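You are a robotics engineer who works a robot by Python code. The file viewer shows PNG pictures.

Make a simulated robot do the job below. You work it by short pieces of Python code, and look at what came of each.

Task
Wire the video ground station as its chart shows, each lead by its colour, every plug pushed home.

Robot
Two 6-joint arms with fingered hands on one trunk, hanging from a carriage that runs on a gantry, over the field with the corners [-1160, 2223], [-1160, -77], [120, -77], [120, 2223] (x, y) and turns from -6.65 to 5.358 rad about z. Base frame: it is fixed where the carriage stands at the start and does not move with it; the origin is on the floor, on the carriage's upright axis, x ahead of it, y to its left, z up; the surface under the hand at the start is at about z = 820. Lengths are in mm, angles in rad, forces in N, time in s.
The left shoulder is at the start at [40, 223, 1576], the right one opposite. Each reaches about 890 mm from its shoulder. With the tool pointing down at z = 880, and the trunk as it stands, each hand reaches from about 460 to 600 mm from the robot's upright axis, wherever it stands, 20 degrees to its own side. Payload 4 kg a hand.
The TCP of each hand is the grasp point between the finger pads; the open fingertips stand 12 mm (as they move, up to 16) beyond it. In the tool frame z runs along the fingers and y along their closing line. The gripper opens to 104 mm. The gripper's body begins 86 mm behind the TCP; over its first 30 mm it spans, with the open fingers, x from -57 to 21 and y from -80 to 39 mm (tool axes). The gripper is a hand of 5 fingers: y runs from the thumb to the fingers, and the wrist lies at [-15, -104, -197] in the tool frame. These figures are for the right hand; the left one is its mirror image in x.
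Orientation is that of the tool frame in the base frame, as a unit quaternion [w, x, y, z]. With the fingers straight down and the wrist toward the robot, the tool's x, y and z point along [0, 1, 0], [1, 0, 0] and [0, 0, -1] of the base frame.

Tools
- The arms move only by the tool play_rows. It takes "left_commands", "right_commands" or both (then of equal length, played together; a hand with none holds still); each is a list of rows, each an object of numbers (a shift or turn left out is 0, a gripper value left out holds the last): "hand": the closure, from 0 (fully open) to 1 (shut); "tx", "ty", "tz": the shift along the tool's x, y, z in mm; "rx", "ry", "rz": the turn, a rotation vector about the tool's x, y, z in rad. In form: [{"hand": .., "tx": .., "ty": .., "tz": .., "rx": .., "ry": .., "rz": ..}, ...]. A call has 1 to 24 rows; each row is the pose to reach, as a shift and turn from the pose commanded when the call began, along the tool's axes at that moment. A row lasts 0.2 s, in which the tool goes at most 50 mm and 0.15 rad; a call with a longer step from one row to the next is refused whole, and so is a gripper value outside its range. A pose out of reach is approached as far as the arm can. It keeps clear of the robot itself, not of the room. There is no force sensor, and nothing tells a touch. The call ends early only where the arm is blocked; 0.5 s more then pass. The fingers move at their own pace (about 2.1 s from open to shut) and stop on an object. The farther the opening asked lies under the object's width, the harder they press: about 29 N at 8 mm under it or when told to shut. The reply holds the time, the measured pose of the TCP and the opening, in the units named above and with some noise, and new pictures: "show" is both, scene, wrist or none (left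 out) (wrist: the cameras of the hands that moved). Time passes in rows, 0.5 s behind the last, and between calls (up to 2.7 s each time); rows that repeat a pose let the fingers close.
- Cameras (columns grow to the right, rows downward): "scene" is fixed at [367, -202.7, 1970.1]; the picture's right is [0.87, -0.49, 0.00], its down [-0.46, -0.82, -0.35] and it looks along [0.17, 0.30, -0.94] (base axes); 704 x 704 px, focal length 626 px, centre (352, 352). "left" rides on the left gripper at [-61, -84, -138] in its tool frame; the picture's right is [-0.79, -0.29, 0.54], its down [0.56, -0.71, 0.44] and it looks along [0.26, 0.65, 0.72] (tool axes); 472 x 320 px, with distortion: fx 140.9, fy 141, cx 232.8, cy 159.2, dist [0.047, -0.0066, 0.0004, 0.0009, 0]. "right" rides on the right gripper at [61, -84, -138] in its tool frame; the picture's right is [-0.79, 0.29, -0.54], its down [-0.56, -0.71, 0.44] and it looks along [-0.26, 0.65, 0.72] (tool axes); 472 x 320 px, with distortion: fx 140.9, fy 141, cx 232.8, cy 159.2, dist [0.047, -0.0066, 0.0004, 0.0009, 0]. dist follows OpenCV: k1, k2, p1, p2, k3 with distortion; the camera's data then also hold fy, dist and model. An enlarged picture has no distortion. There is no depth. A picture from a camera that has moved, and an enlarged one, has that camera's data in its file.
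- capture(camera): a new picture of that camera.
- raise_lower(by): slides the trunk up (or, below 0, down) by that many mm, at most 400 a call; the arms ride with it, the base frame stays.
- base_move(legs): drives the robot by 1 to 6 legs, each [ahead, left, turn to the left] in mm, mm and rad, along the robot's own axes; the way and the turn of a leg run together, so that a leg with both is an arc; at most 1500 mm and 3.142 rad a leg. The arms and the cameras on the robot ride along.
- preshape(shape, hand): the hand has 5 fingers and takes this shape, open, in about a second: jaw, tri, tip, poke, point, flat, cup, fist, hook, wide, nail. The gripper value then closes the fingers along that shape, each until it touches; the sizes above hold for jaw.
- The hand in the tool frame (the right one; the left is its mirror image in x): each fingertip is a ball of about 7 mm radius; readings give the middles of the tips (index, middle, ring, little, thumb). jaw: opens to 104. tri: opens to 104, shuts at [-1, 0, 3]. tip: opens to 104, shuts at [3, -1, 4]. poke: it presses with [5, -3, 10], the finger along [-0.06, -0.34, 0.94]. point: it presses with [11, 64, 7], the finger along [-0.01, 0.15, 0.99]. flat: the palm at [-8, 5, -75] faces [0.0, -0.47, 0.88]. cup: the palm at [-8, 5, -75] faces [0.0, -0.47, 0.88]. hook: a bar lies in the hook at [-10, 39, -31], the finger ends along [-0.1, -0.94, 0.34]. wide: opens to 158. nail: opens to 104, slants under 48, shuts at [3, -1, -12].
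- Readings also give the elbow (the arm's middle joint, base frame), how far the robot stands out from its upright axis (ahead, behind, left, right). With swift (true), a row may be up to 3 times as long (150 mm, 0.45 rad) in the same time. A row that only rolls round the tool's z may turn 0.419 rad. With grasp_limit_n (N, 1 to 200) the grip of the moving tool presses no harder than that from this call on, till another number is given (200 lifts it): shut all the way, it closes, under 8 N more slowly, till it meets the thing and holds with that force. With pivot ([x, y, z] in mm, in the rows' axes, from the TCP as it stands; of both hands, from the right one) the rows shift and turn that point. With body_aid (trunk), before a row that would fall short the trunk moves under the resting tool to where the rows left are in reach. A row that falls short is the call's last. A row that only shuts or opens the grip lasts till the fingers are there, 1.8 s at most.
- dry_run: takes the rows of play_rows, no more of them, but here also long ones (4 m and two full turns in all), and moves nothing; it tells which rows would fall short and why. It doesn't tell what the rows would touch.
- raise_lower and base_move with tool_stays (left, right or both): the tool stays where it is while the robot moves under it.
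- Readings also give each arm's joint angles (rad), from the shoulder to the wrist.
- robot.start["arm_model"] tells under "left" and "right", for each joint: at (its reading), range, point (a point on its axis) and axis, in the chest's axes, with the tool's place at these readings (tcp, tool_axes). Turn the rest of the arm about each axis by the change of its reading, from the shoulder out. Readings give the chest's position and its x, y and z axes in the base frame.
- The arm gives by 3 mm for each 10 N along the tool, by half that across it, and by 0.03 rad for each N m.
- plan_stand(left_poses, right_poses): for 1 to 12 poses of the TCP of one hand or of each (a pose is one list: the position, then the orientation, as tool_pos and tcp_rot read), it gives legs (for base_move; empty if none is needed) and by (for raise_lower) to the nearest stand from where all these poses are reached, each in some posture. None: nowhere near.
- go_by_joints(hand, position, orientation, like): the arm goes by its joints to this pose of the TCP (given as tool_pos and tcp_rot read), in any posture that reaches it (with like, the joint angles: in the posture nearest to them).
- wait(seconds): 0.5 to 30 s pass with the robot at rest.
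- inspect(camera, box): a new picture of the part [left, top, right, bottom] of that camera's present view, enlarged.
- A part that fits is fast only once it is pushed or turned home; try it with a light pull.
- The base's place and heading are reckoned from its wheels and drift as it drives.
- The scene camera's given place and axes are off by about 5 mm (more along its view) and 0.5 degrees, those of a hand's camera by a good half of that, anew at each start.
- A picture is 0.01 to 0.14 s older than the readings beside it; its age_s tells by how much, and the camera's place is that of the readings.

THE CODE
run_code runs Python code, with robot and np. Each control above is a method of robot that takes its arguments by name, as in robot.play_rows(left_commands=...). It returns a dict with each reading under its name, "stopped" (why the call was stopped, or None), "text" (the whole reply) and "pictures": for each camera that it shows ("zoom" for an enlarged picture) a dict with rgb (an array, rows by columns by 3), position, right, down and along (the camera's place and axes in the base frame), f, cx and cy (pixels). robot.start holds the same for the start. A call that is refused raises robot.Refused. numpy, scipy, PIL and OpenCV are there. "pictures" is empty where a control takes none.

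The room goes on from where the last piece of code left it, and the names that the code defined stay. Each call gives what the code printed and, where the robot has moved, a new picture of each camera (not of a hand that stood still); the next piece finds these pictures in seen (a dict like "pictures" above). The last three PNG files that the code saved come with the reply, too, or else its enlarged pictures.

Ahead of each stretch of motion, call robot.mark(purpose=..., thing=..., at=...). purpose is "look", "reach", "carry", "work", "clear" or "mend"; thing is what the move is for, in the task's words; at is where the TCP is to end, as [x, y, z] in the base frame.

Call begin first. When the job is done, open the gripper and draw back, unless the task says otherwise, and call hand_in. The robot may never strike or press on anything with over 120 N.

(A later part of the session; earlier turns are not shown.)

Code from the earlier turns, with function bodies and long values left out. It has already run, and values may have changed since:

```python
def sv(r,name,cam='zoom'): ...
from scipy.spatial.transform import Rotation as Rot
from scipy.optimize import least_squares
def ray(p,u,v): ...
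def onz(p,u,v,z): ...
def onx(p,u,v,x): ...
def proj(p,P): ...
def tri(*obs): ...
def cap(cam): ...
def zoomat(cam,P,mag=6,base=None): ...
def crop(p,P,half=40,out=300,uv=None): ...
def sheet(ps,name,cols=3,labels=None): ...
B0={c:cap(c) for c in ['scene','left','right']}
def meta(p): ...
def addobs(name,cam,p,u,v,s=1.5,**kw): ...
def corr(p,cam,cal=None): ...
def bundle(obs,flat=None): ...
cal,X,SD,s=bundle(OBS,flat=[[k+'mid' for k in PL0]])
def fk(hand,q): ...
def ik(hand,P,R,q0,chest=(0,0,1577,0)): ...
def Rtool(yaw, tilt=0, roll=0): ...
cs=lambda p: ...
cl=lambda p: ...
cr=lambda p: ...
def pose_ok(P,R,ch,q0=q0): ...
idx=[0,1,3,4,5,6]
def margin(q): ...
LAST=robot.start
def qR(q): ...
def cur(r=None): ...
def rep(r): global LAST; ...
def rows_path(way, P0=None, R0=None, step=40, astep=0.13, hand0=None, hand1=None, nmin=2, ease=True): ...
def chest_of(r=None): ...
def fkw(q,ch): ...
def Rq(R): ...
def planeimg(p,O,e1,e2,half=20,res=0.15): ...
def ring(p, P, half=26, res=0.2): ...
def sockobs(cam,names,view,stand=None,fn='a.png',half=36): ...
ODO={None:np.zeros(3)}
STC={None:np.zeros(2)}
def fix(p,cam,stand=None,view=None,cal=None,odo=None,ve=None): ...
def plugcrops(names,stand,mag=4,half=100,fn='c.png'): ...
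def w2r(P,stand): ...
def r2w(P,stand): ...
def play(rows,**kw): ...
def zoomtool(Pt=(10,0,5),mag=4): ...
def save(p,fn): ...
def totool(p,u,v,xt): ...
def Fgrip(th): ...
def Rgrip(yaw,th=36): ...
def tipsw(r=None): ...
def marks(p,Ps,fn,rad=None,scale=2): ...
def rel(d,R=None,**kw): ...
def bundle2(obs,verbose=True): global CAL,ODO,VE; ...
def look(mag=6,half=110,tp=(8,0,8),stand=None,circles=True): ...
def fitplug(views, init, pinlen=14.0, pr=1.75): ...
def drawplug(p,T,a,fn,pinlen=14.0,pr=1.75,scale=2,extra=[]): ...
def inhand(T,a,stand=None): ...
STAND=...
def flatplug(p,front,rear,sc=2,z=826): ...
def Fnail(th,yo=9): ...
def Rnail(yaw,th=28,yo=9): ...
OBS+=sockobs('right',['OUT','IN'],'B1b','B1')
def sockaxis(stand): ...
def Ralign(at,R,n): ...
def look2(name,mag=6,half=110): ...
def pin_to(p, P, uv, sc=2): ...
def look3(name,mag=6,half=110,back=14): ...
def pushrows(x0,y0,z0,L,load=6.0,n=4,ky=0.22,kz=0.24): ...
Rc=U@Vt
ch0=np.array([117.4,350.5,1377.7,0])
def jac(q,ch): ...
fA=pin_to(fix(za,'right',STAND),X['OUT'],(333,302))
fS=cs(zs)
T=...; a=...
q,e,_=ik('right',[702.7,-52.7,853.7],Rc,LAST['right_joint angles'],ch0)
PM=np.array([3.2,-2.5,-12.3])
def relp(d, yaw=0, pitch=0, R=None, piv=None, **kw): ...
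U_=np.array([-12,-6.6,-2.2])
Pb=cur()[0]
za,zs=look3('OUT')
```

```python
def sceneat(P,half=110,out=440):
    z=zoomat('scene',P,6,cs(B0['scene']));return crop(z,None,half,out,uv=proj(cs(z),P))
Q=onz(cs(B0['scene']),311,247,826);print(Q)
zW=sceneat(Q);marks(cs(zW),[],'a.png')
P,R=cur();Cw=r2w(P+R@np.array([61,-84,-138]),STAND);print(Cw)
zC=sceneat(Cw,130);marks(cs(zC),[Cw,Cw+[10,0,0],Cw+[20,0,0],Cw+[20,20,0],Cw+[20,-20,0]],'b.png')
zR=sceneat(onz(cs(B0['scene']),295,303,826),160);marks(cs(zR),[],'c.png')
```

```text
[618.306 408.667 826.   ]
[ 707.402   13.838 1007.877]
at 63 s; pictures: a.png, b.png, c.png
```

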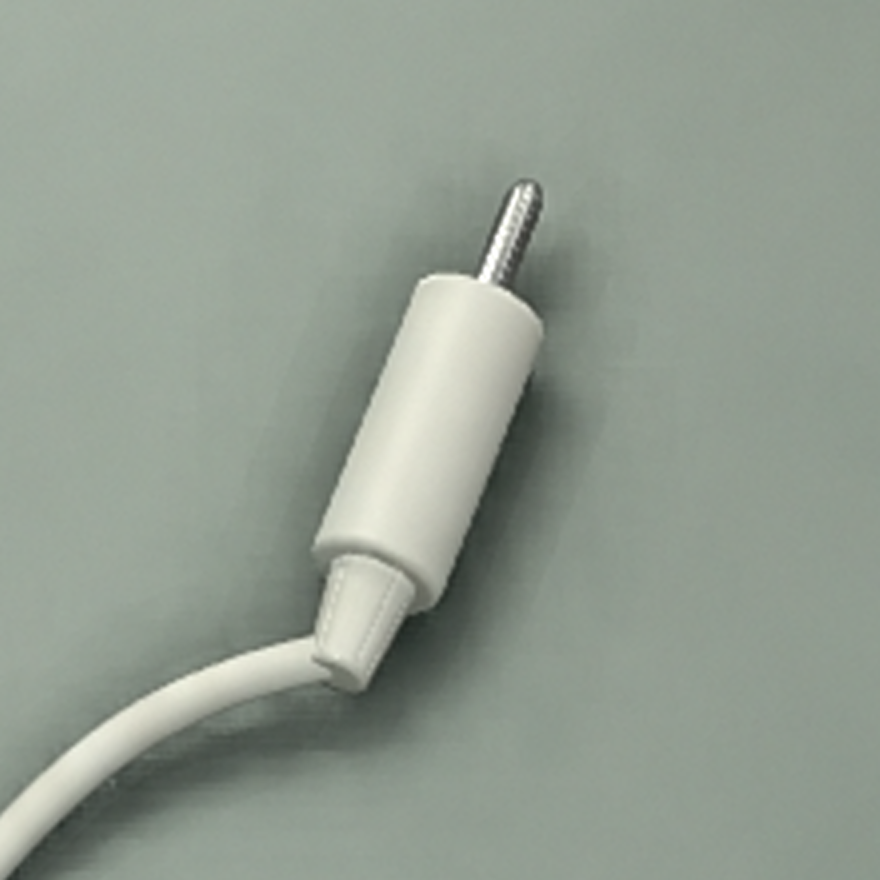

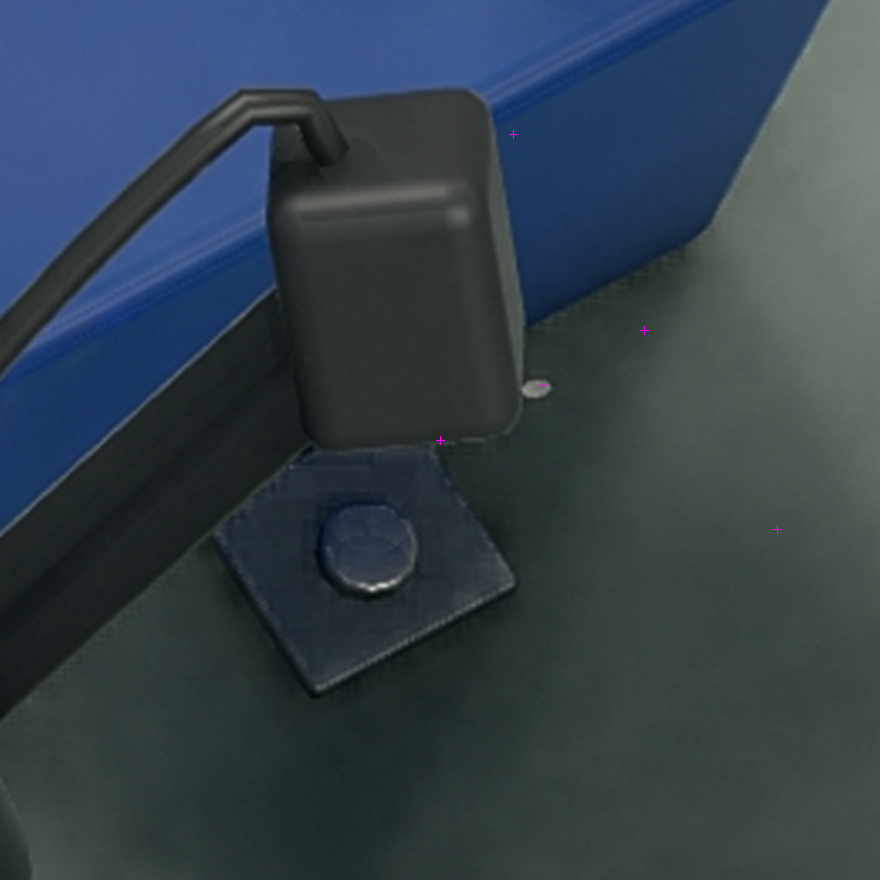

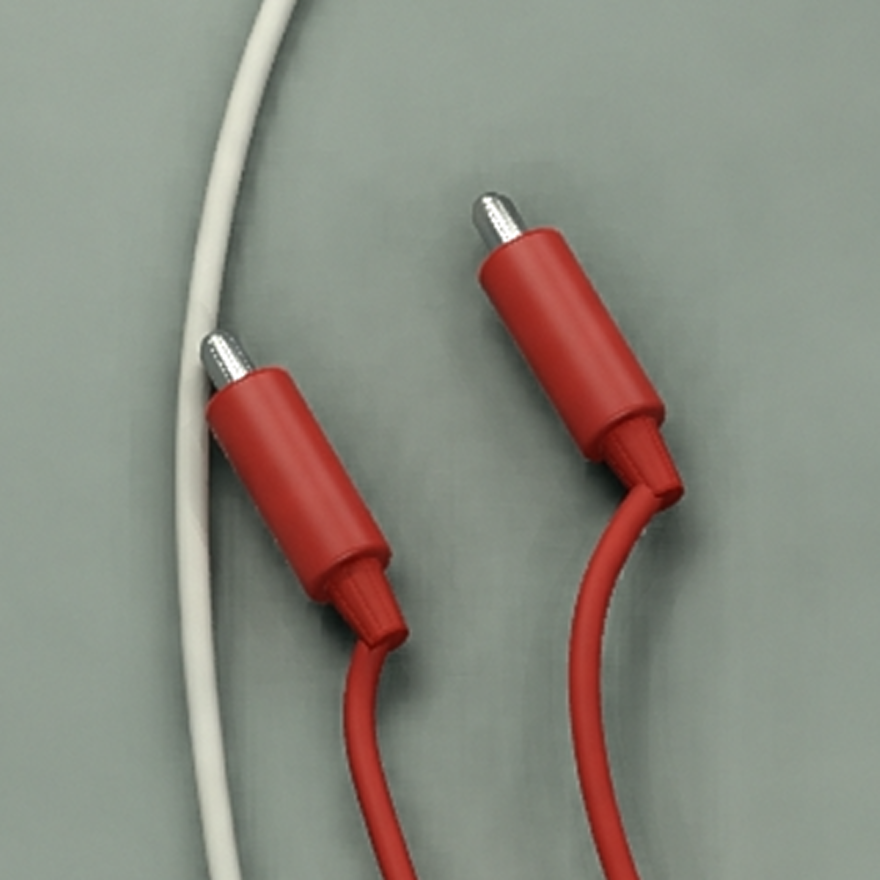

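```python
M,yaw=flatplug(cs(zW),(481,304),(377,574))
ax=np.array([np.cos(np.radians(yaw)),np.sin(np.radians(yaw)),0]);drawplug(cs(zW),M+26.25*ax,ax,'c.png')
NPO=np.array([4.2,-1.6,-13.2])   # middle of the tips at 22 mm opening
TH=29;YO=13
Rg=Rnail(yaw,TH,YO);G=M-4*ax
robot.mark(purpose='clear',thing='white plug in recorder OUT',at=[690,-58,900])
P,R=cur();C0=P+[-3.3,0.4,-1.1]   # commanded pose now
hw=1-22/104
DY=428
hov=w2r(G,STAND)+[0,-DY,62]-Rg@NPO
rows=[rel([2,0,0.5],hand=hw)]+rows_path([(C0+[-2,0,25],R),(C0+[-20,5,48],R@Rot.from_rotvec(0.15*Rot.from_matrix(R.T@Rg).as_rotvec()).as_matrix()),(hov,Rg)],P0=C0,R0=R,step=22,astep=0.13)
print(len(rows),hov)
dr=robot.dry_run(right_commands=rows)['text'];print(dr)
if 'every row' in dr:
    r=play(rows,grasp_limit_n=200)
    robot.mark(purpose='reach',thing='white lead, second plug',at=[float(v) for v in G-Rg@NPO])
    r=rep(robot.base_move(legs=[[0,DY,0]]))
    def newstand(name):
        global STAND
        STC[name]=np.array(LAST['chest position'][:2]);ODO[name]=np.r_[ODO[STAND][:2],0];STAND=name
    newstand('A2')
    OBS+=sockobs('right',['5V','12V','POWER','SOUND'],'A2a','A2')
    zO=sceneat(X['OUT']-[14,0,0]);marks(cs(zO),[],'b.png')
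```

```text
mid [617.5 409.3 826. ] yaw 43.3 len 28.3
11 [618.354 -17.412 874.299]
every row is in reach
right fingertips at the last pose, as now bent (base frame): [[623.0, -26.0, 889.0], [587.0, -38.0, 922.0], [571.0, -46.0, 920.0], [555.0, -52.0, 917.0], [607.0, -13.0, 888.0]]
t 65.6 stopped None P [617.3 -17.9 874.4] open 22.5 base [116.7, 352.3, 0.001] chest [116.4, 349.5, 1378.3]
  axes x [0.776 0.42  0.471] y [ 0.512 -0.855 -0.081] q [-0.054, 0.192, 0.0, 1.688, -0.154, -0.988, 1.335]
  tips [[6.6, 16.5, -11.4], [-10.0, -3.7, -47.4], [-24.9, -7.2, -55.3], [-41.7, -9.6, -62.8], [-0.3, -18.7, -13.8]]
t 68.0 stopped None P [616.5 410.2 874.1] open 22.5 base [116.8, 775.8, -0.002] chest [116.3, 776.7, 1378.0]
  axes x [0.775 0.42  0.473] y [ 0.513 -0.854 -0.083] q [-0.054, 0.19, 0.0, 1.688, -0.157, -0.99, 1.339]
  tips [[6.6, 16.5, -11.4], [-10.0, -3.7, -47.4], [-24.9, -7.2, -55.3], [-41.7, -9.6, -62.8], [-0.3, -18.7, -13.8]]
5V [ 0.  -1.4 -3.3] [10.35, 10.44]
12V [ 0.  -2.9 -3.2] [10.37, 10.45]
POWER [ 0.  -5.2 -3. ] [10.36, 10.34]
SOUND [ 0.  -6.1 -2.9] [10.27, 10.29]
at 68 s; pictures: scene, right, left, c.png, a.png, b.png
```

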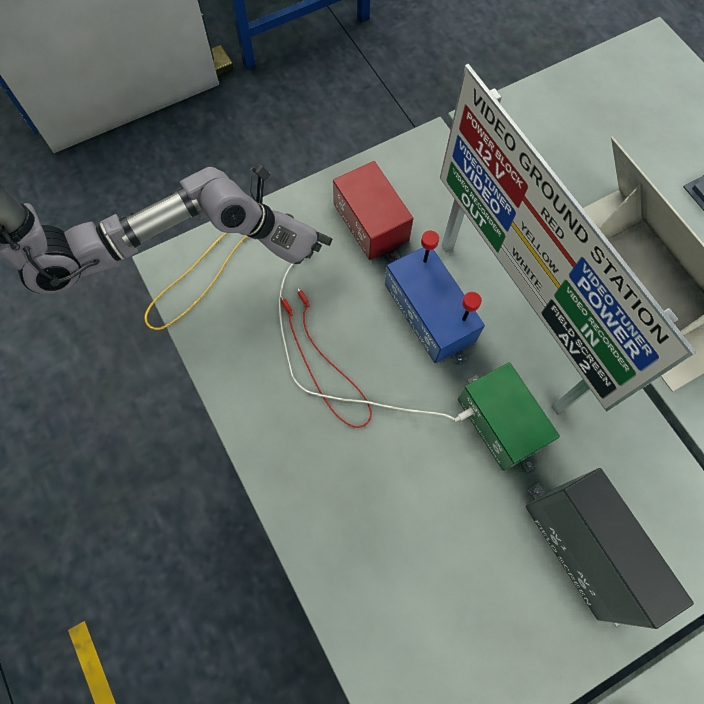

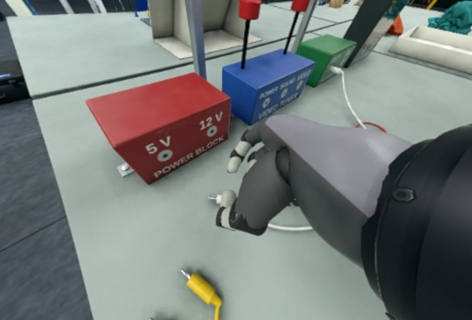

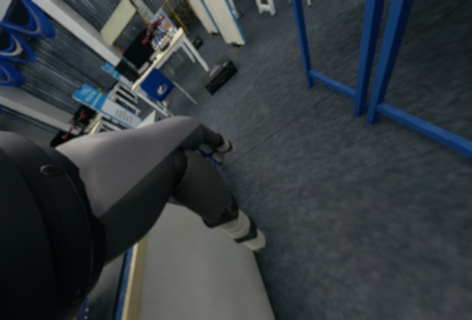

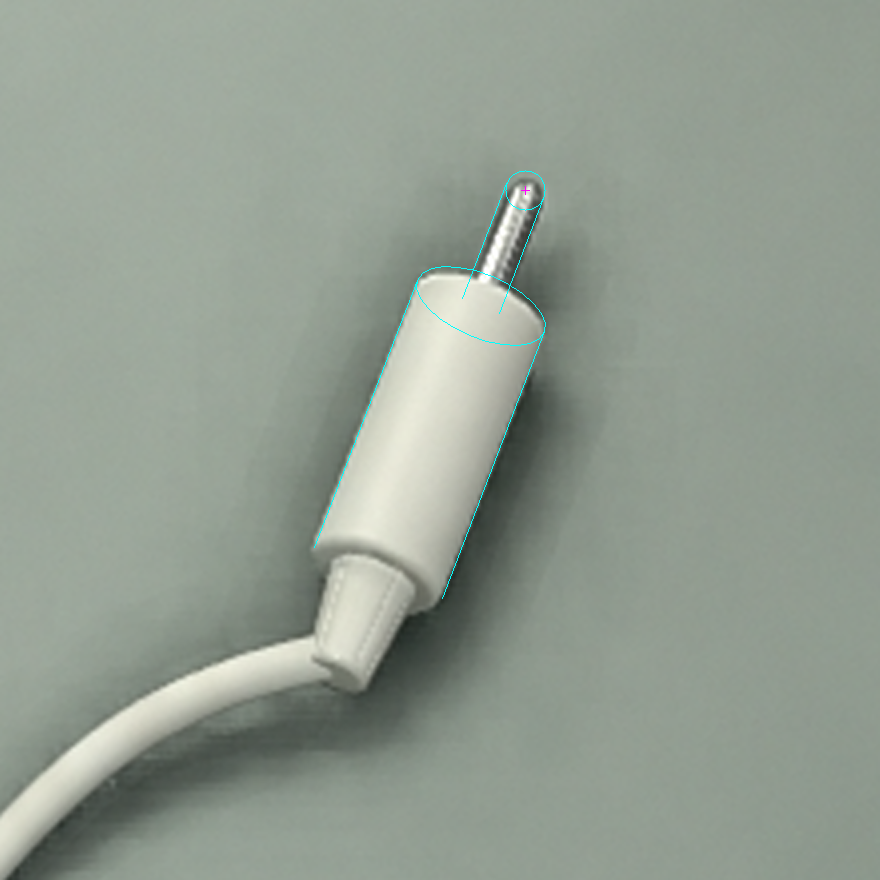

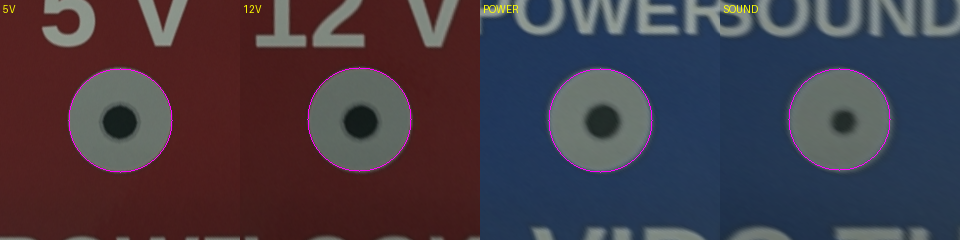

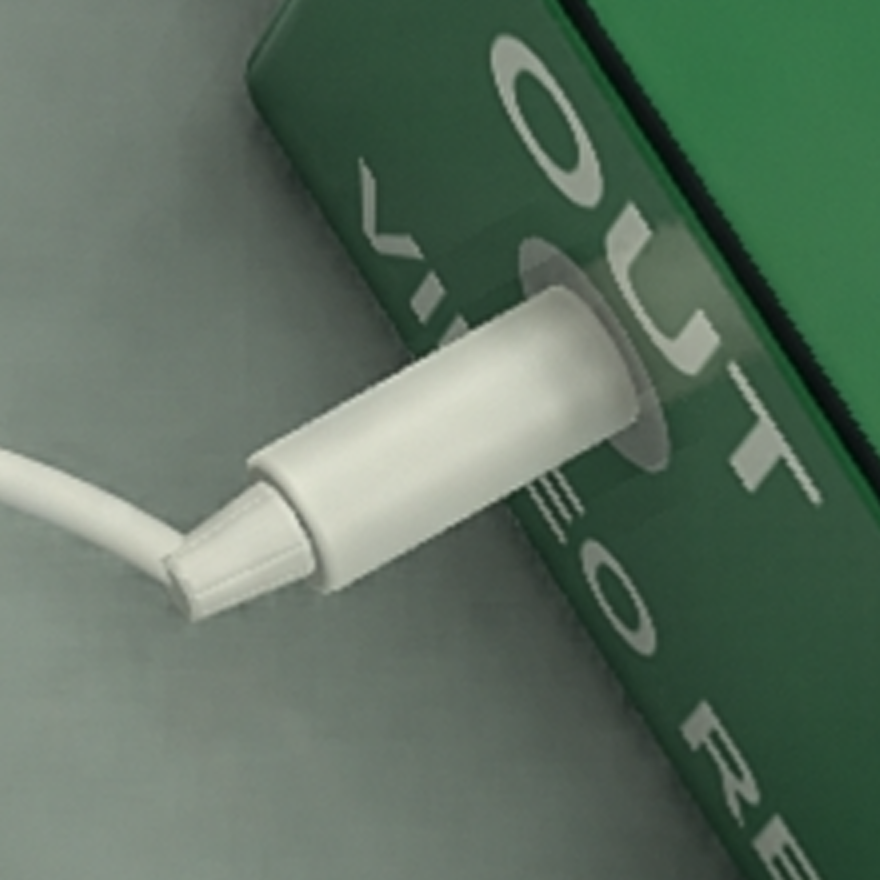

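```python
s=bundle2(OBS)
M,yaw=flatplug(cs(zW),(479,309),(377,574))
ax=np.array([np.cos(np.radians(yaw)),np.sin(np.radians(yaw)),0])
b=fix(cap('right'),'right',STAND);za=zoomat('right',M,6,b)
drawplug(fix(za,'right',STAND,'A2a'),M+26.25*ax,ax,'a.png')
```

```text
rms 0.39 bad [] tool [-0.3  0.2  0.7  0.2  1.2  0.1 -0.8 -0.5]
CAL {'scene': array([  0.9,  -0.5, -14.5,  -3.9,   4.4,  -5.8]), 'left': array([-2.8,  2.8, -1.7, -1.7, -0.8, -0.5]), 'right': array([ 3.5,  3.9,  0.2, -0.8,  0.4,  5.3])} sd right [0.4 0.5 0.6 1.3 2.1 2.5]
ODO {'A1': array([-0.8, -2.2,  0.1]), 'A2': array([ 1.9, -0.6, -1.5]), 'B1': array([-1.4, -2.6, -0.9])}
mid [617.3 409.2 826. ] yaw 43.4 len 27.8
at 68 s; pictures: a.png
```

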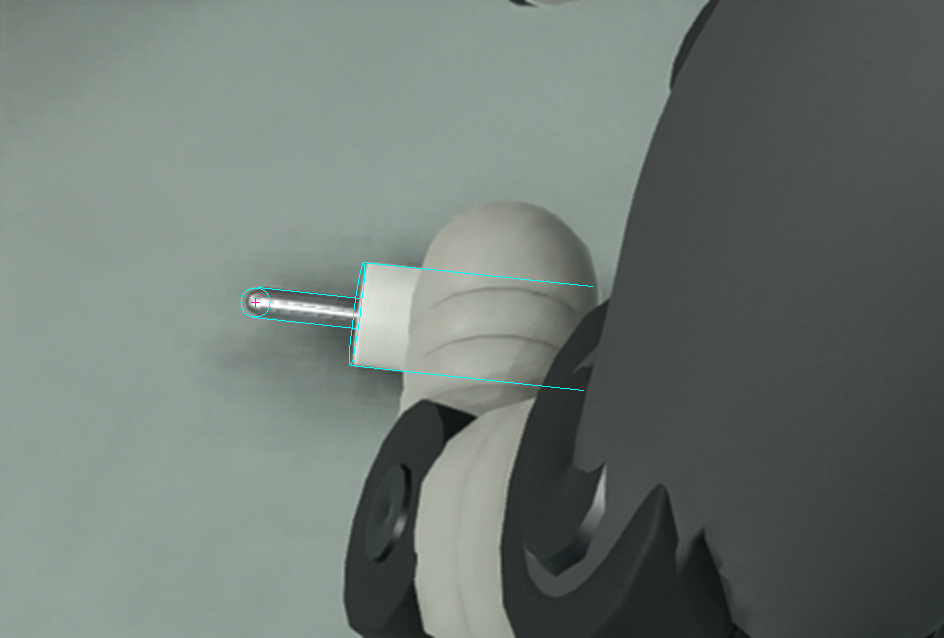

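```python
def descend_rows(G,Rg,hand=None):
    P,R=cur();mid=P+R@NPO;d=G-mid
    Qv=Rot.from_matrix(Rg@R.T).as_rotvec()
    h=-d[2];zs=[];z=0
    # fast at first, slow over the last 10 mm
    rem=[x for x in (130,100,72,46,26,12,4) if x<h-6]+[0]
    rows=[]
    for i,x in enumerate(rem):
        f=min(1,(h-x)/max(h-20,1));Q=Rot.from_rotvec(Qv*f).as_matrix()
        dd=np.array([d[0]*f,d[1]*f,-(h-x)])
        t=R.T@(dd+R@NPO-Q@R@NPO);rv=Rot.from_matrix(R.T@Q@R).as_rotvec()
        rows.append(dict(tx=float(t[0]),ty=float(t[1]),tz=float(t[2]),rx=float(rv[0]),ry=float(rv[1]),rz=float(rv[2])))
    return rows
Rg=Rnail(yaw,TH,YO);G=w2r(M-5.5*ax,STAND);G[2]=825.3
rows=descend_rows(G,Rg)
r=play(rows+[dict(rows[-1]),dict(rows[-1],hand=1.0)],grasp_limit_n=5)
print(tipsw()[[0,4]])
robot.mark(purpose='carry',thing='white lead, second plug',at=[float(G[0]),float(G[1]),842])
r=play([rel([0,0,z]) for z in (5,13,21,29)])
za,zs=look(6,110,(10,-3,-8))
```

```text
t 70.0 stopped None P [616.  404.1 815.4] open 13.3 base [111.3, 776.5, 0.003] chest [117.1, 775.7, 1378.2]
  axes x [0.774 0.418 0.476] y [ 0.511 -0.856 -0.08 ] q [-0.042, 0.169, 0.0, 1.475, -0.208, -0.787, 1.382]
  tips [[7.3, 10.2, -12.2], [-10.0, -3.7, -47.4], [-24.9, -7.2, -55.3], [-41.7, -9.6, -62.8], [1.9, -15.2, -14.0]]
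[[622.301 394.693 828.741]
 [604.465 413.624 829.784]]
t 71.4 stopped None P [615.  404.9 840.6] open 6.7 base [111.4, 776.5, 0.003] chest [116.9, 775.9, 1378.2]
  axes x [0.777 0.417 0.472] y [ 0.512 -0.855 -0.087] q [-0.052, 0.183, 0.0, 1.574, -0.176, -0.88, 1.36]
  tips [[7.4, 8.3, -11.8], [-9.9, -3.9, -53.2], [-27.4, -5.9, -60.5], [-41.8, -9.5, -67.4], [-0.3, -13.6, -13.4]]
at 71 s; pictures: scene, right, a.png, b.png
```

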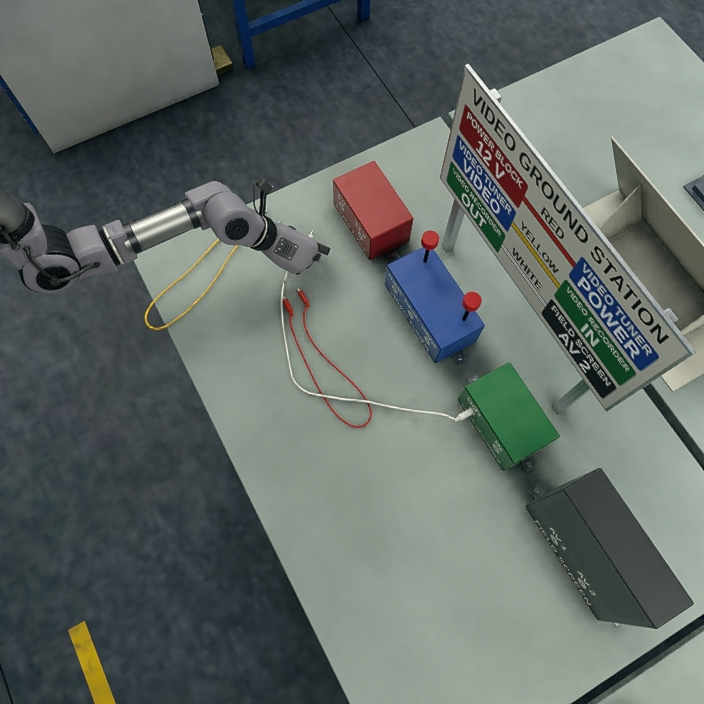

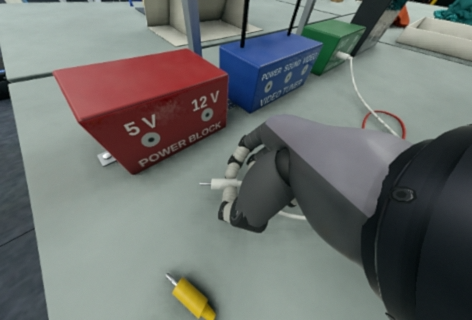

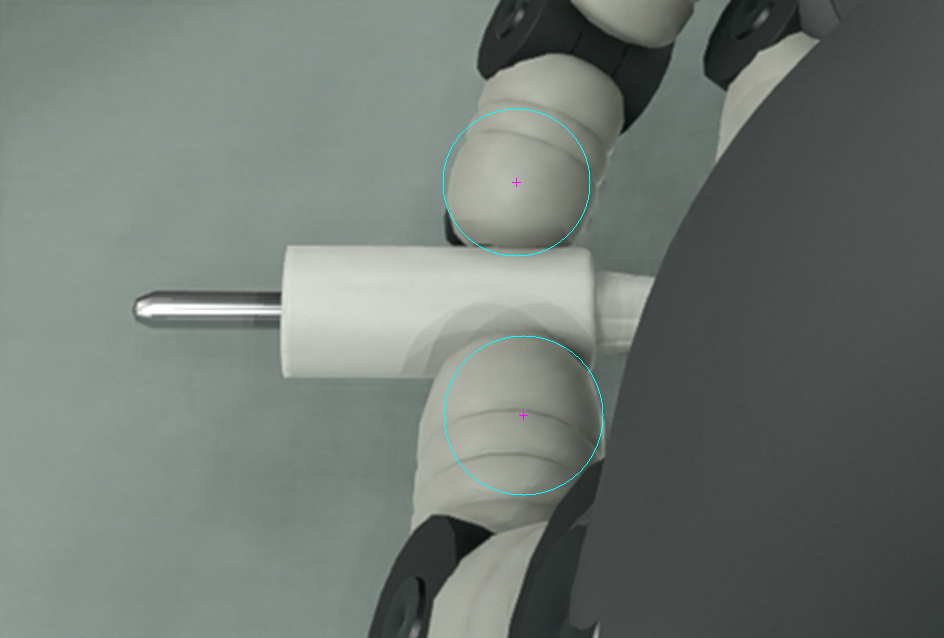

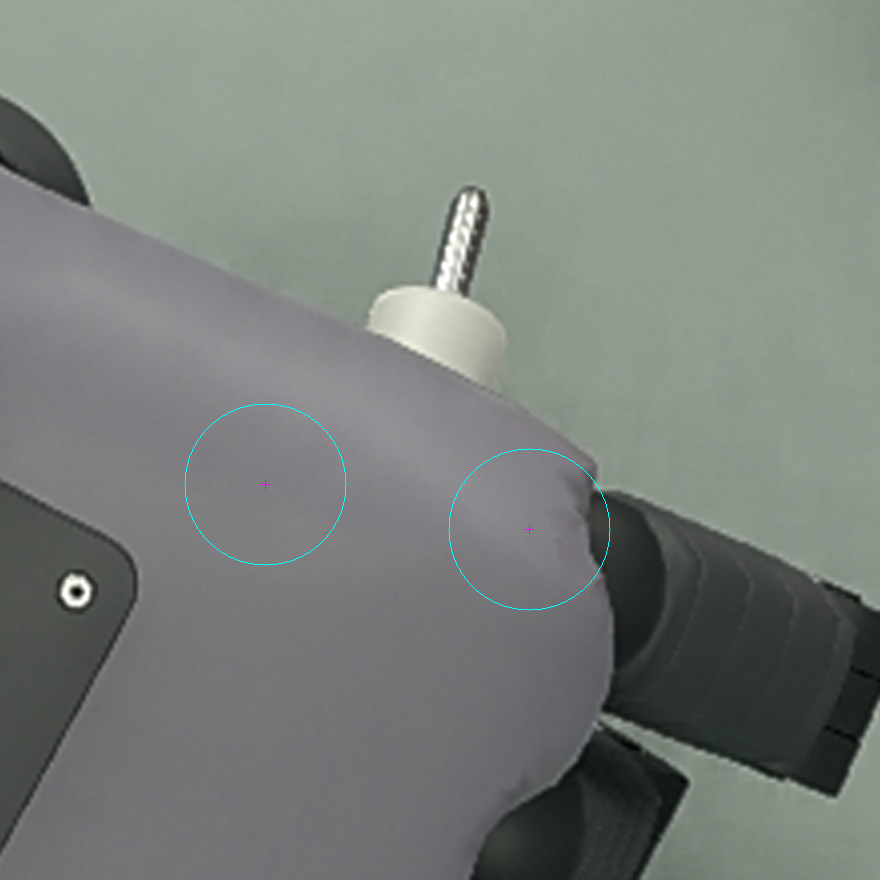

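```python
fA=fix(za,'right',STAND);fS=cs(zs)
T,a=fitplug([(fA,{'tip':[(152,309)],'front':[(288,311)],'edge':[(292,246),(440,247),(580,249),(290,377),(425,378)]},2),(fS,{'tip':[(470,204)],'axis':[(451,290)],'edge':[(369,318),(505,352),(498,385)]},2)],[640,430,852,0.8,0])
Tt,at=inhand(T,a)
drawplug(fA,T,a,'a.png');drawplug(fS,T,a,'b.png')
```

```text
fit rms 0.23 tip [634.  428.8 850.6] yaw,pitch [49.  -1.3]
index behind tip 32.8 offset (world axes) [ 9.5 -8.1  2.4]
thumb behind tip 33.0 offset (world axes) [-8.1  7.1  2. ]
tool [ 28.9 -13.4   5.5] [ 0.813 -0.309  0.494]
at 71 s; pictures: a.png, b.png
```

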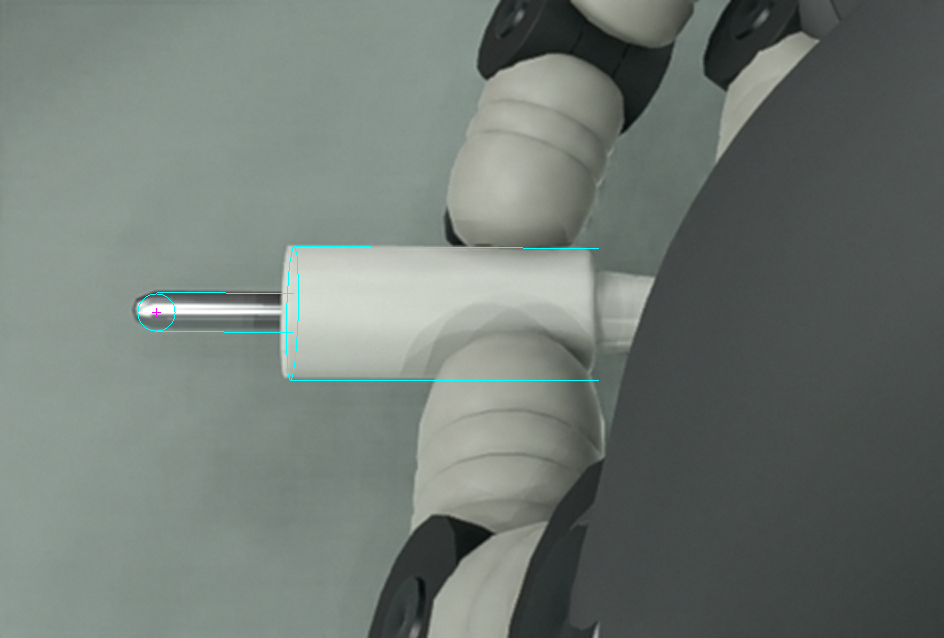

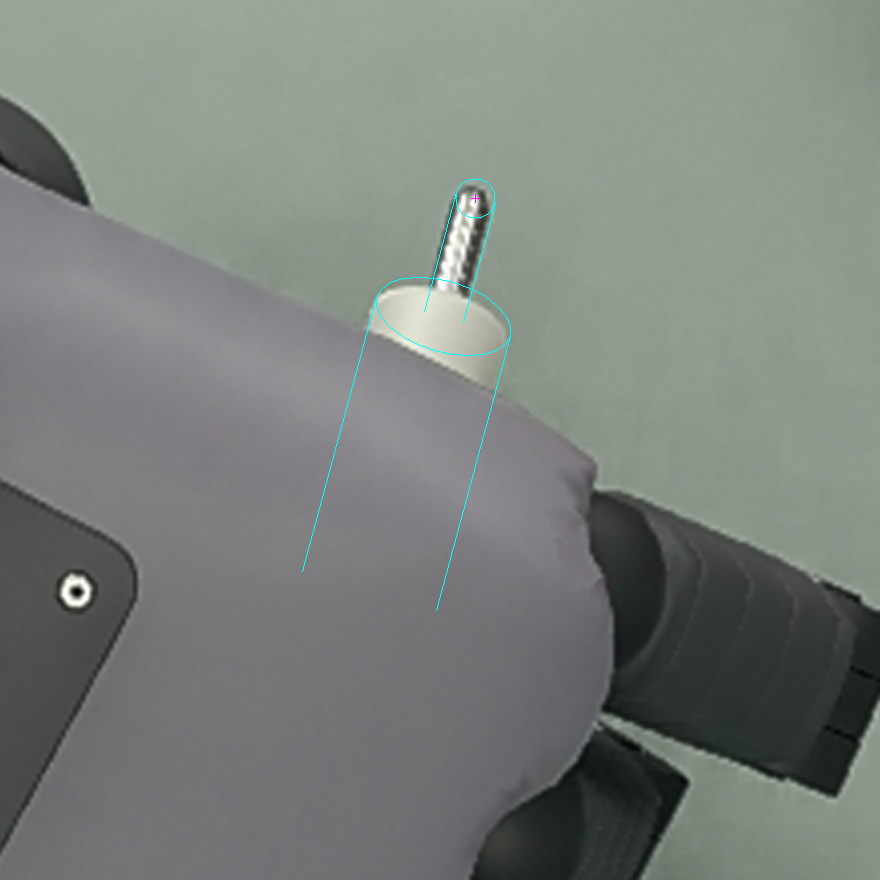

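```python
r=play([rel([-2,0,4],hand=1.0),rel([-6,0,10]),rel([-12,0,18])],grasp_limit_n=16)
za,zs=look(6,110,(10,-3,-8))
P,R=cur();drawplug(fix(za,'right',STAND),r2w(P+R@Tt,STAND),R@at,'a.png')
```

```text
t 72.4 stopped None P [602.9 405.4 859. ] open 6.7 base [111.4, 776.5, 0.003] chest [117.0, 775.9, 1378.2]
  axes x [0.777 0.417 0.472] y [ 0.512 -0.855 -0.087] q [-0.094, 0.197, 0.0, 1.674, -0.162, -0.939, 1.358]
  tips [[6.6, 7.0, -12.2], [-9.5, -3.0, -57.9], [-27.0, -3.8, -65.9], [-42.9, -6.7, -70.1], [1.0, -13.9, -14.0]]
at 72 s; pictures: scene, right, b.png, a.png
```

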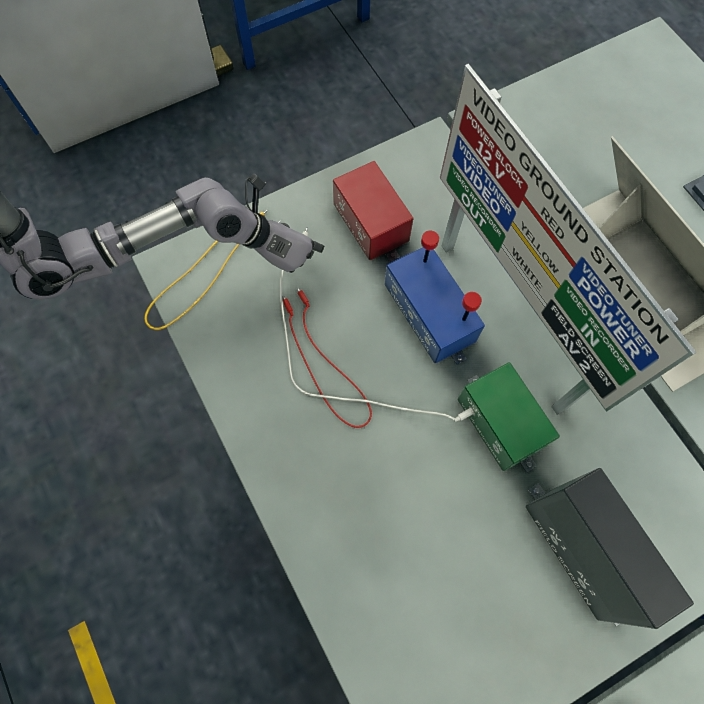

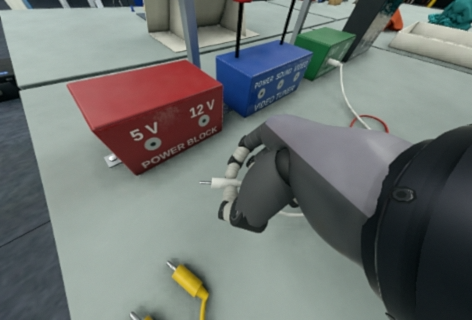

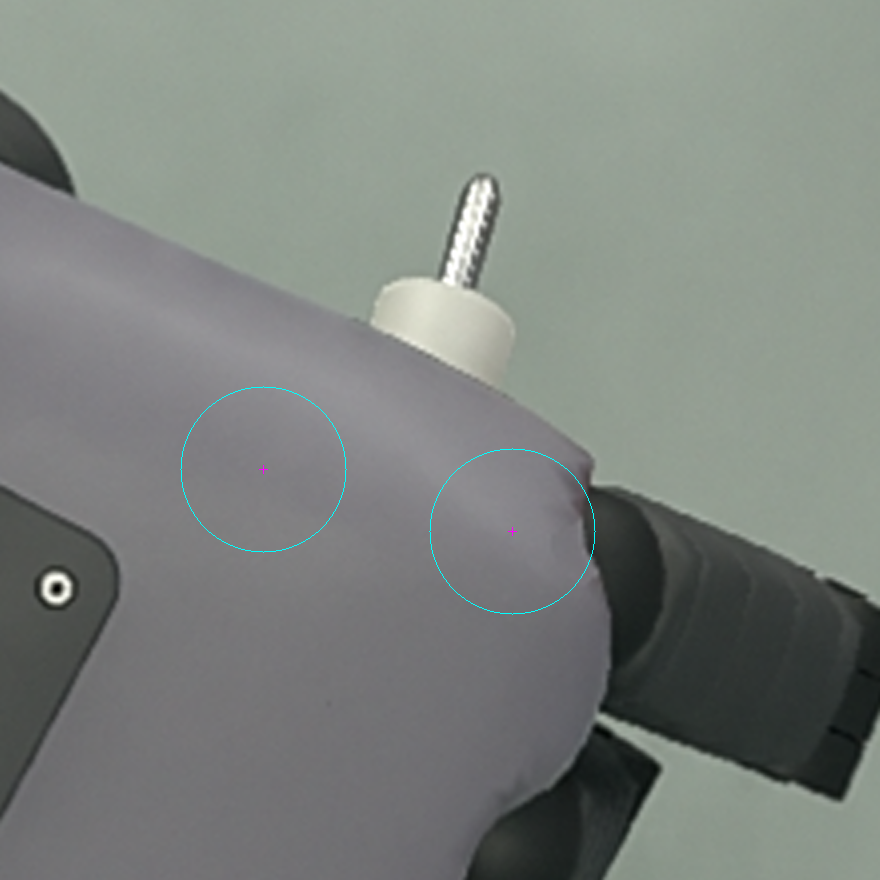

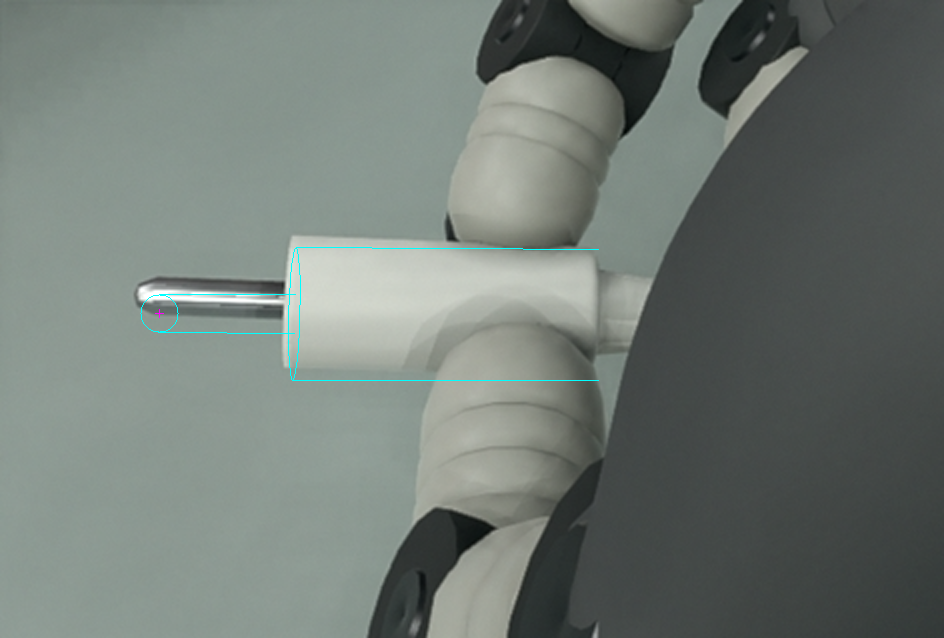

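```python
fA=fix(za,'right',STAND);fS=cs(zs)
T,a=fitplug([(fA,{'tip':[(154,295)],'front':[(291,302)],'edge':[(296,235),(440,240),(585,249),(289,367),(430,373)]},2),(fS,{'tip':[(483,192)],'axis':[(459,283)],'edge':[(375,310),(514,345),(503,382)]},2)],[622,430,870,0.8,0])
Tt,at=inhand(T,a)
n=sockaxis(STAND);P,R=cur();Ri=Ralign(at,R,n)
def slerp(R0,R1,f): return R0@Rot.from_rotvec(f*Rot.from_matrix(R0.T@R1).as_rotvec()).as_matrix()
way=[([565,400,925],slerp(R,Ri,0.4)),([500,375,975],Ri)]
rows=rows_path(way,step=24,astep=0.12)
dr=robot.dry_run(right_commands=rows)['text'];print(len(rows),dr)
if 'every row' in dr:
    robot.mark(purpose='carry',thing='white lead, second plug, to screen AV 2',at=[660,-400,856])
    r=play(rows)
    if r['right_opening']>3:
        r=rep(robot.base_move(legs=[[3,-775,0]]))
        newstand('C1')
        OBS+=sockobs('right',['AV1','AV2'],'C1a','C1')
        za,zs=look(6,110,(10,-3,-8))
```

```text
fit rms 0.2 tip [622.7 428.7 870.3] yaw,pitch [47.4 -0.4]
index behind tip 32.9 offset (world axes) [ 8.  -7.3  1.7]
thumb behind tip 32.5 offset (world axes) [-8.   7.3  2.5]
tool [ 29.9 -12.6   4.5] [ 0.829 -0.284  0.482]
9 every row is in reach
right fingertips at the last pose, as now bent (base frame): [[498.0, 366.0, 988.0], [465.0, 384.0, 1021.0], [448.0, 390.0, 1019.0], [433.0, 398.0, 1016.0], [497.0, 389.0, 988.0]]
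t 74.8 stopped None P [499.2 373.3 976. ] open 5.3 base [111.4, 776.5, 0.003] chest [116.9, 775.9, 1378.2]
  axes x [ 0.831 -0.289  0.476] y [-0.281 -0.955 -0.09 ] q [-0.154, 0.065, 0.0, 2.082, -0.618, -1.651, 1.927]
  tips [[6.6, 7.0, -12.2], [-10.5, -1.8, -58.6], [-26.9, -4.4, -65.9], [-42.9, -6.7, -70.1], [0.6, -13.2, -13.4]]
t 78.9 stopped None P [ 499.6 -402.2  976.1] open 5.7 base [115.7, 4.2, 0.003] chest [117.4, 1.3, 1378.1]
  axes x [ 0.83  -0.291  0.476] y [-0.284 -0.955 -0.088] q [-0.155, 0.065, 0.0, 2.082, -0.616, -1.651, 1.927]
  tips [[6.6, 7.0, -12.2], [-10.5, -1.8, -58.6], [-26.9, -4.4, -65.9], [-42.9, -6.7, -70.1], [2.3, -12.7, -13.0]]
AV1 [0.  2.8 4.1] [9.95, 9.95]
AV2 [0.  5.2 4.8] [9.86, 9.88]
at 79 s; pictures: scene, right, left, a.png, b.png
```

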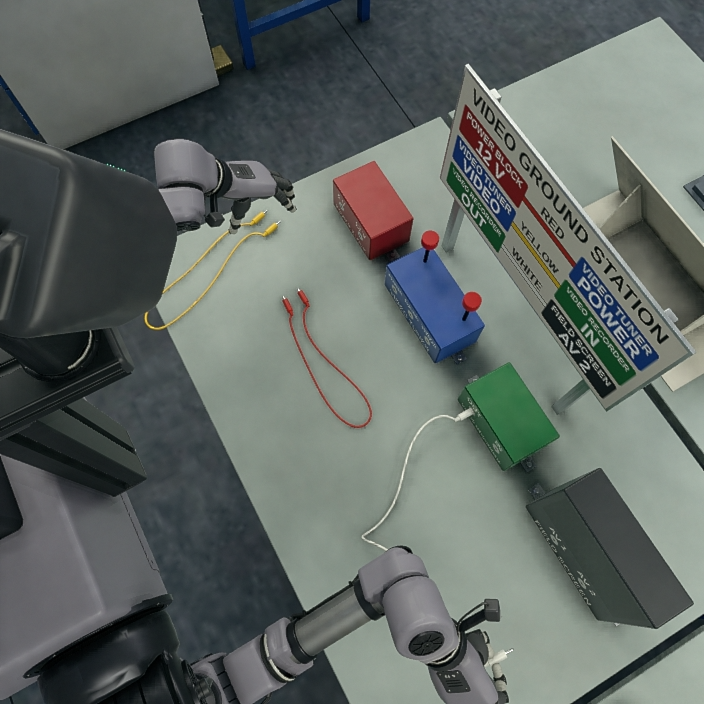

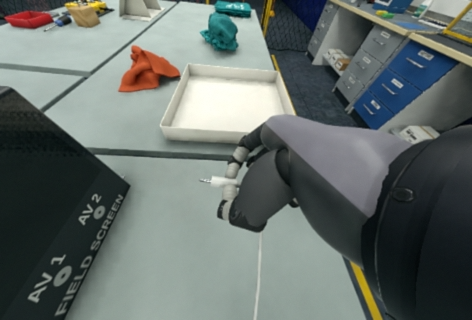

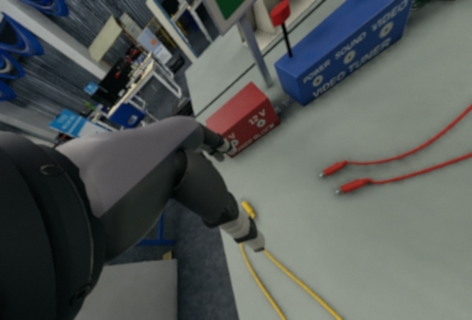

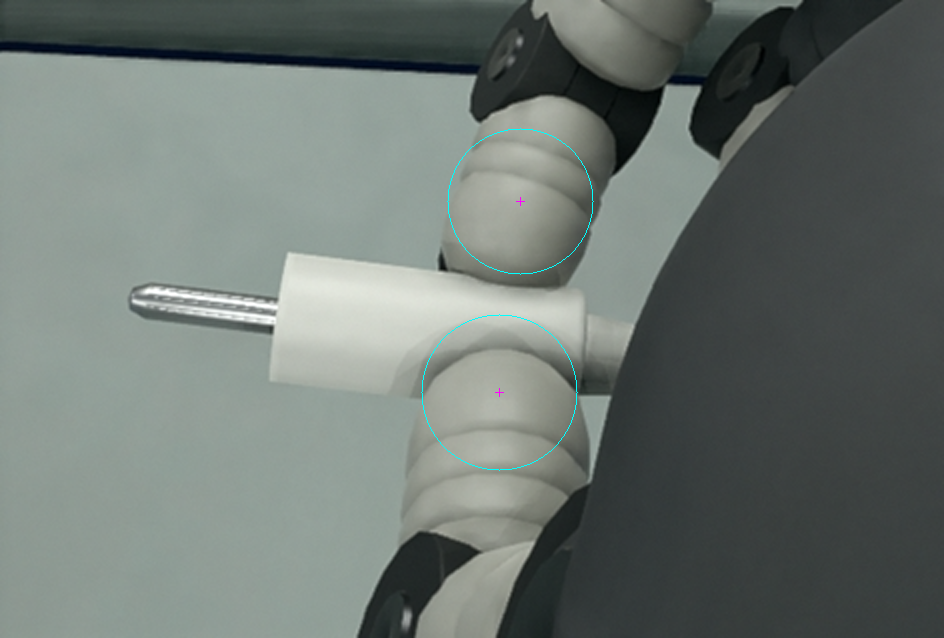

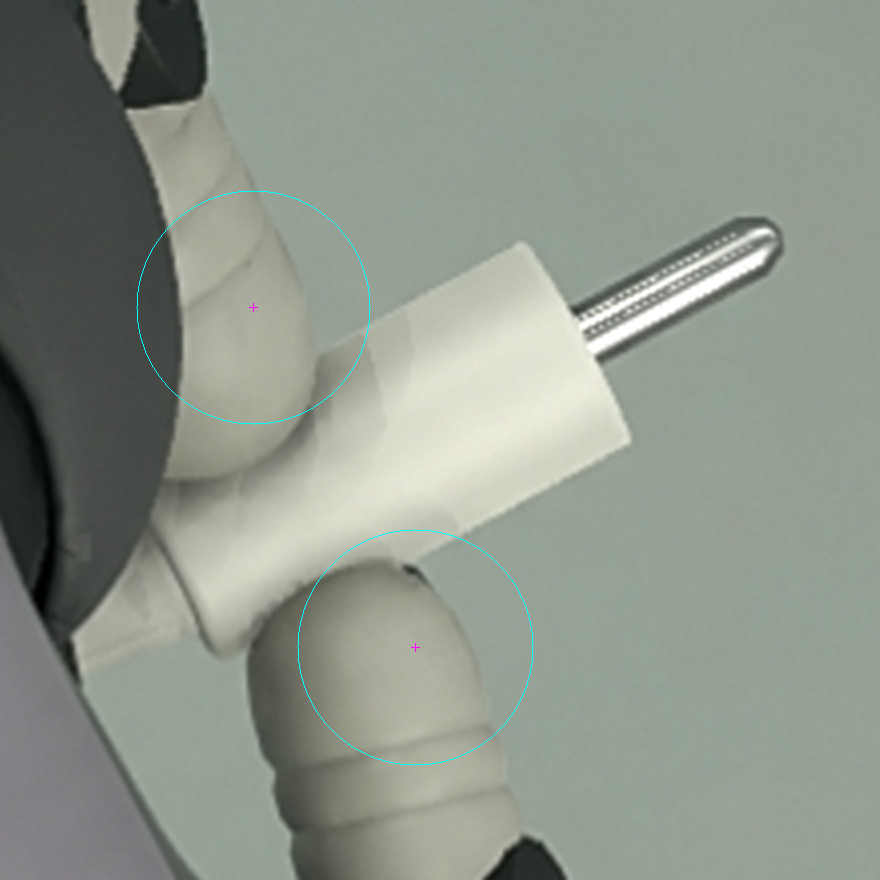

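```python
s=bundle2(OBS)
for k in ['AV1','AV2']:print(k,X[k].round(1),SD[k].round(1))
def fitplug(views,init,pinlen=14.0,pr=1.75,prior=None):
    def un(x):
        return x[:3],np.array([np.cos(x[4])*np.cos(x[3]),np.cos(x[4])*np.sin(x[3]),np.sin(x[4])])
    ts=np.linspace(0,2*np.pi,720)
    def f(x):
        T,a=un(x);r=[];F=T-(pinlen-pr)*a
        for p,fe,sc in views:
            for kind,l in fe.items():
                for u,v in l:
                    o,d=ray(p,(u+.5)/sc-.5,(v+.5)/sc-.5)
                    if kind in('tip','front'):
                        Q=T if kind=='tip' else F
                        e=(Q-o)-d*((Q-o)@d);r+=list(e*(1 if kind=='tip' else 0.7))
                    elif kind in('rim','rear'):   # outline of the barrel's end, on the axis line
                        C=F if kind=='rim' else F-28*a;sg=1 if kind=='rim' else -1
                        e=a-d*(a@d);e/=np.linalg.norm(e)
                        r.append(sg*((C-o)@e)+6*np.sqrt((a@d)**2+1e-5))
                    else:
                        n=np.cross(a,d);n/=np.linalg.norm(n);dist=(T-o)@n
                        r.append(dist if kind=='axis' else abs(dist)-6.0)
        if prior is not None:
            Q,w=prior;e=Q-T;e=e-a*(e@a);r+=list(e*w)
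        return np.array(r)
    s=least_squares(f,init)
    T,a=un(s.x);sd=0.15*np.sqrt(np.diag(np.linalg.inv(s.jac.T@s.jac)))
    print('fit rms',np.sqrt(np.mean(s.fun**2)).round(2),'tip',T.round(1),'yaw,pitch',np.degrees(s.x[3:]).round(1),'sd',np.r_[sd[:3],np.degrees(sd[3:])].round(1))
    return T,a
fA=fix(za,'right',STAND,'C1a');fS=cs(zs)
V=[(fA,{'tip':[(148,301)],'front':[(279,316)],'rim':[(278,316)],'edge':[(292,253),(430,269),(575,287),(274,381),(390,394)]},2),(fS,{'tip':[(754,245)],'rim':[(585,336)],'edge':[(519,243),(330,347),(627,441),(430,551)]},2)]
P,R=cur();mid=r2w(tipsw()[[0,4]].mean(0),STAND)
T,a=fitplug(V,[530,-400,990,0,0.1]);inhand(T,a)
T,a=fitplug(V,[530,-400,990,0,0.1],prior=(mid-[0,0,2.1],0.2));Tt,at=inhand(T,a)
drawplug(fA,T,a,'a.png');drawplug(fS,T,a,'b.png')
```

```text
rms 0.4 bad [] tool [-0.3  0.2  0.6  0.3  1.2  0.1 -0.9 -0.4]
CAL {'scene': array([  1.7,   1.2, -13.5,  -2.5,   3.6,  -5.6]), 'left': array([-3. ,  2.8, -1.7, -2. , -0.7, -0.1]), 'right': array([ 3.6,  3.8,  0.2, -1.3, -0.1,  5.6])} sd right [0.4 0.5 0.6 1.2 2.1 2.5]
ODO {'A1': array([-0.9, -1.9, -0.2]), 'A2': array([ 1.7, -0.4, -1.5]), 'B1': array([-1.7, -2.3, -1.1]), 'C1': array([-0.1,  0.8, -7. ])}
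AV1 [ 708.1 -319.3  864.8] [1.1 1.2 0.8]
AV2 [ 707.8 -399.1  865. ] [1.2 1.3 0.8]
fit rms 0.18 tip [ 529.4 -402.8  983.7] yaw,pitch [-2.9  4.5] sd [0.1 0.2 0.4 0.4 0.9]
index behind tip 34.1 offset (world axes) [ -1.1 -10.8   8.2]
thumb behind tip 33.3 offset (world axes) [-0.3  9.4  8.5]
tool [ 30.4 -11.3   9. ] [ 0.876 -0.249  0.413]
fit rms 0.29 tip [ 529.3 -402.8  983.9] yaw,pitch [-3.6  2.7] sd [0.1 0.2 0.4 0.4 0.8]
index behind tip 34.1 offset (world axes) [ -1.  -11.3   6.9]
thumb behind tip 33.6 offset (world axes) [0.2 8.9 7.3]
tool [ 30.4 -11.4   8.7] [ 0.866 -0.233  0.442]
at 79 s; pictures: a.png, b.png
```

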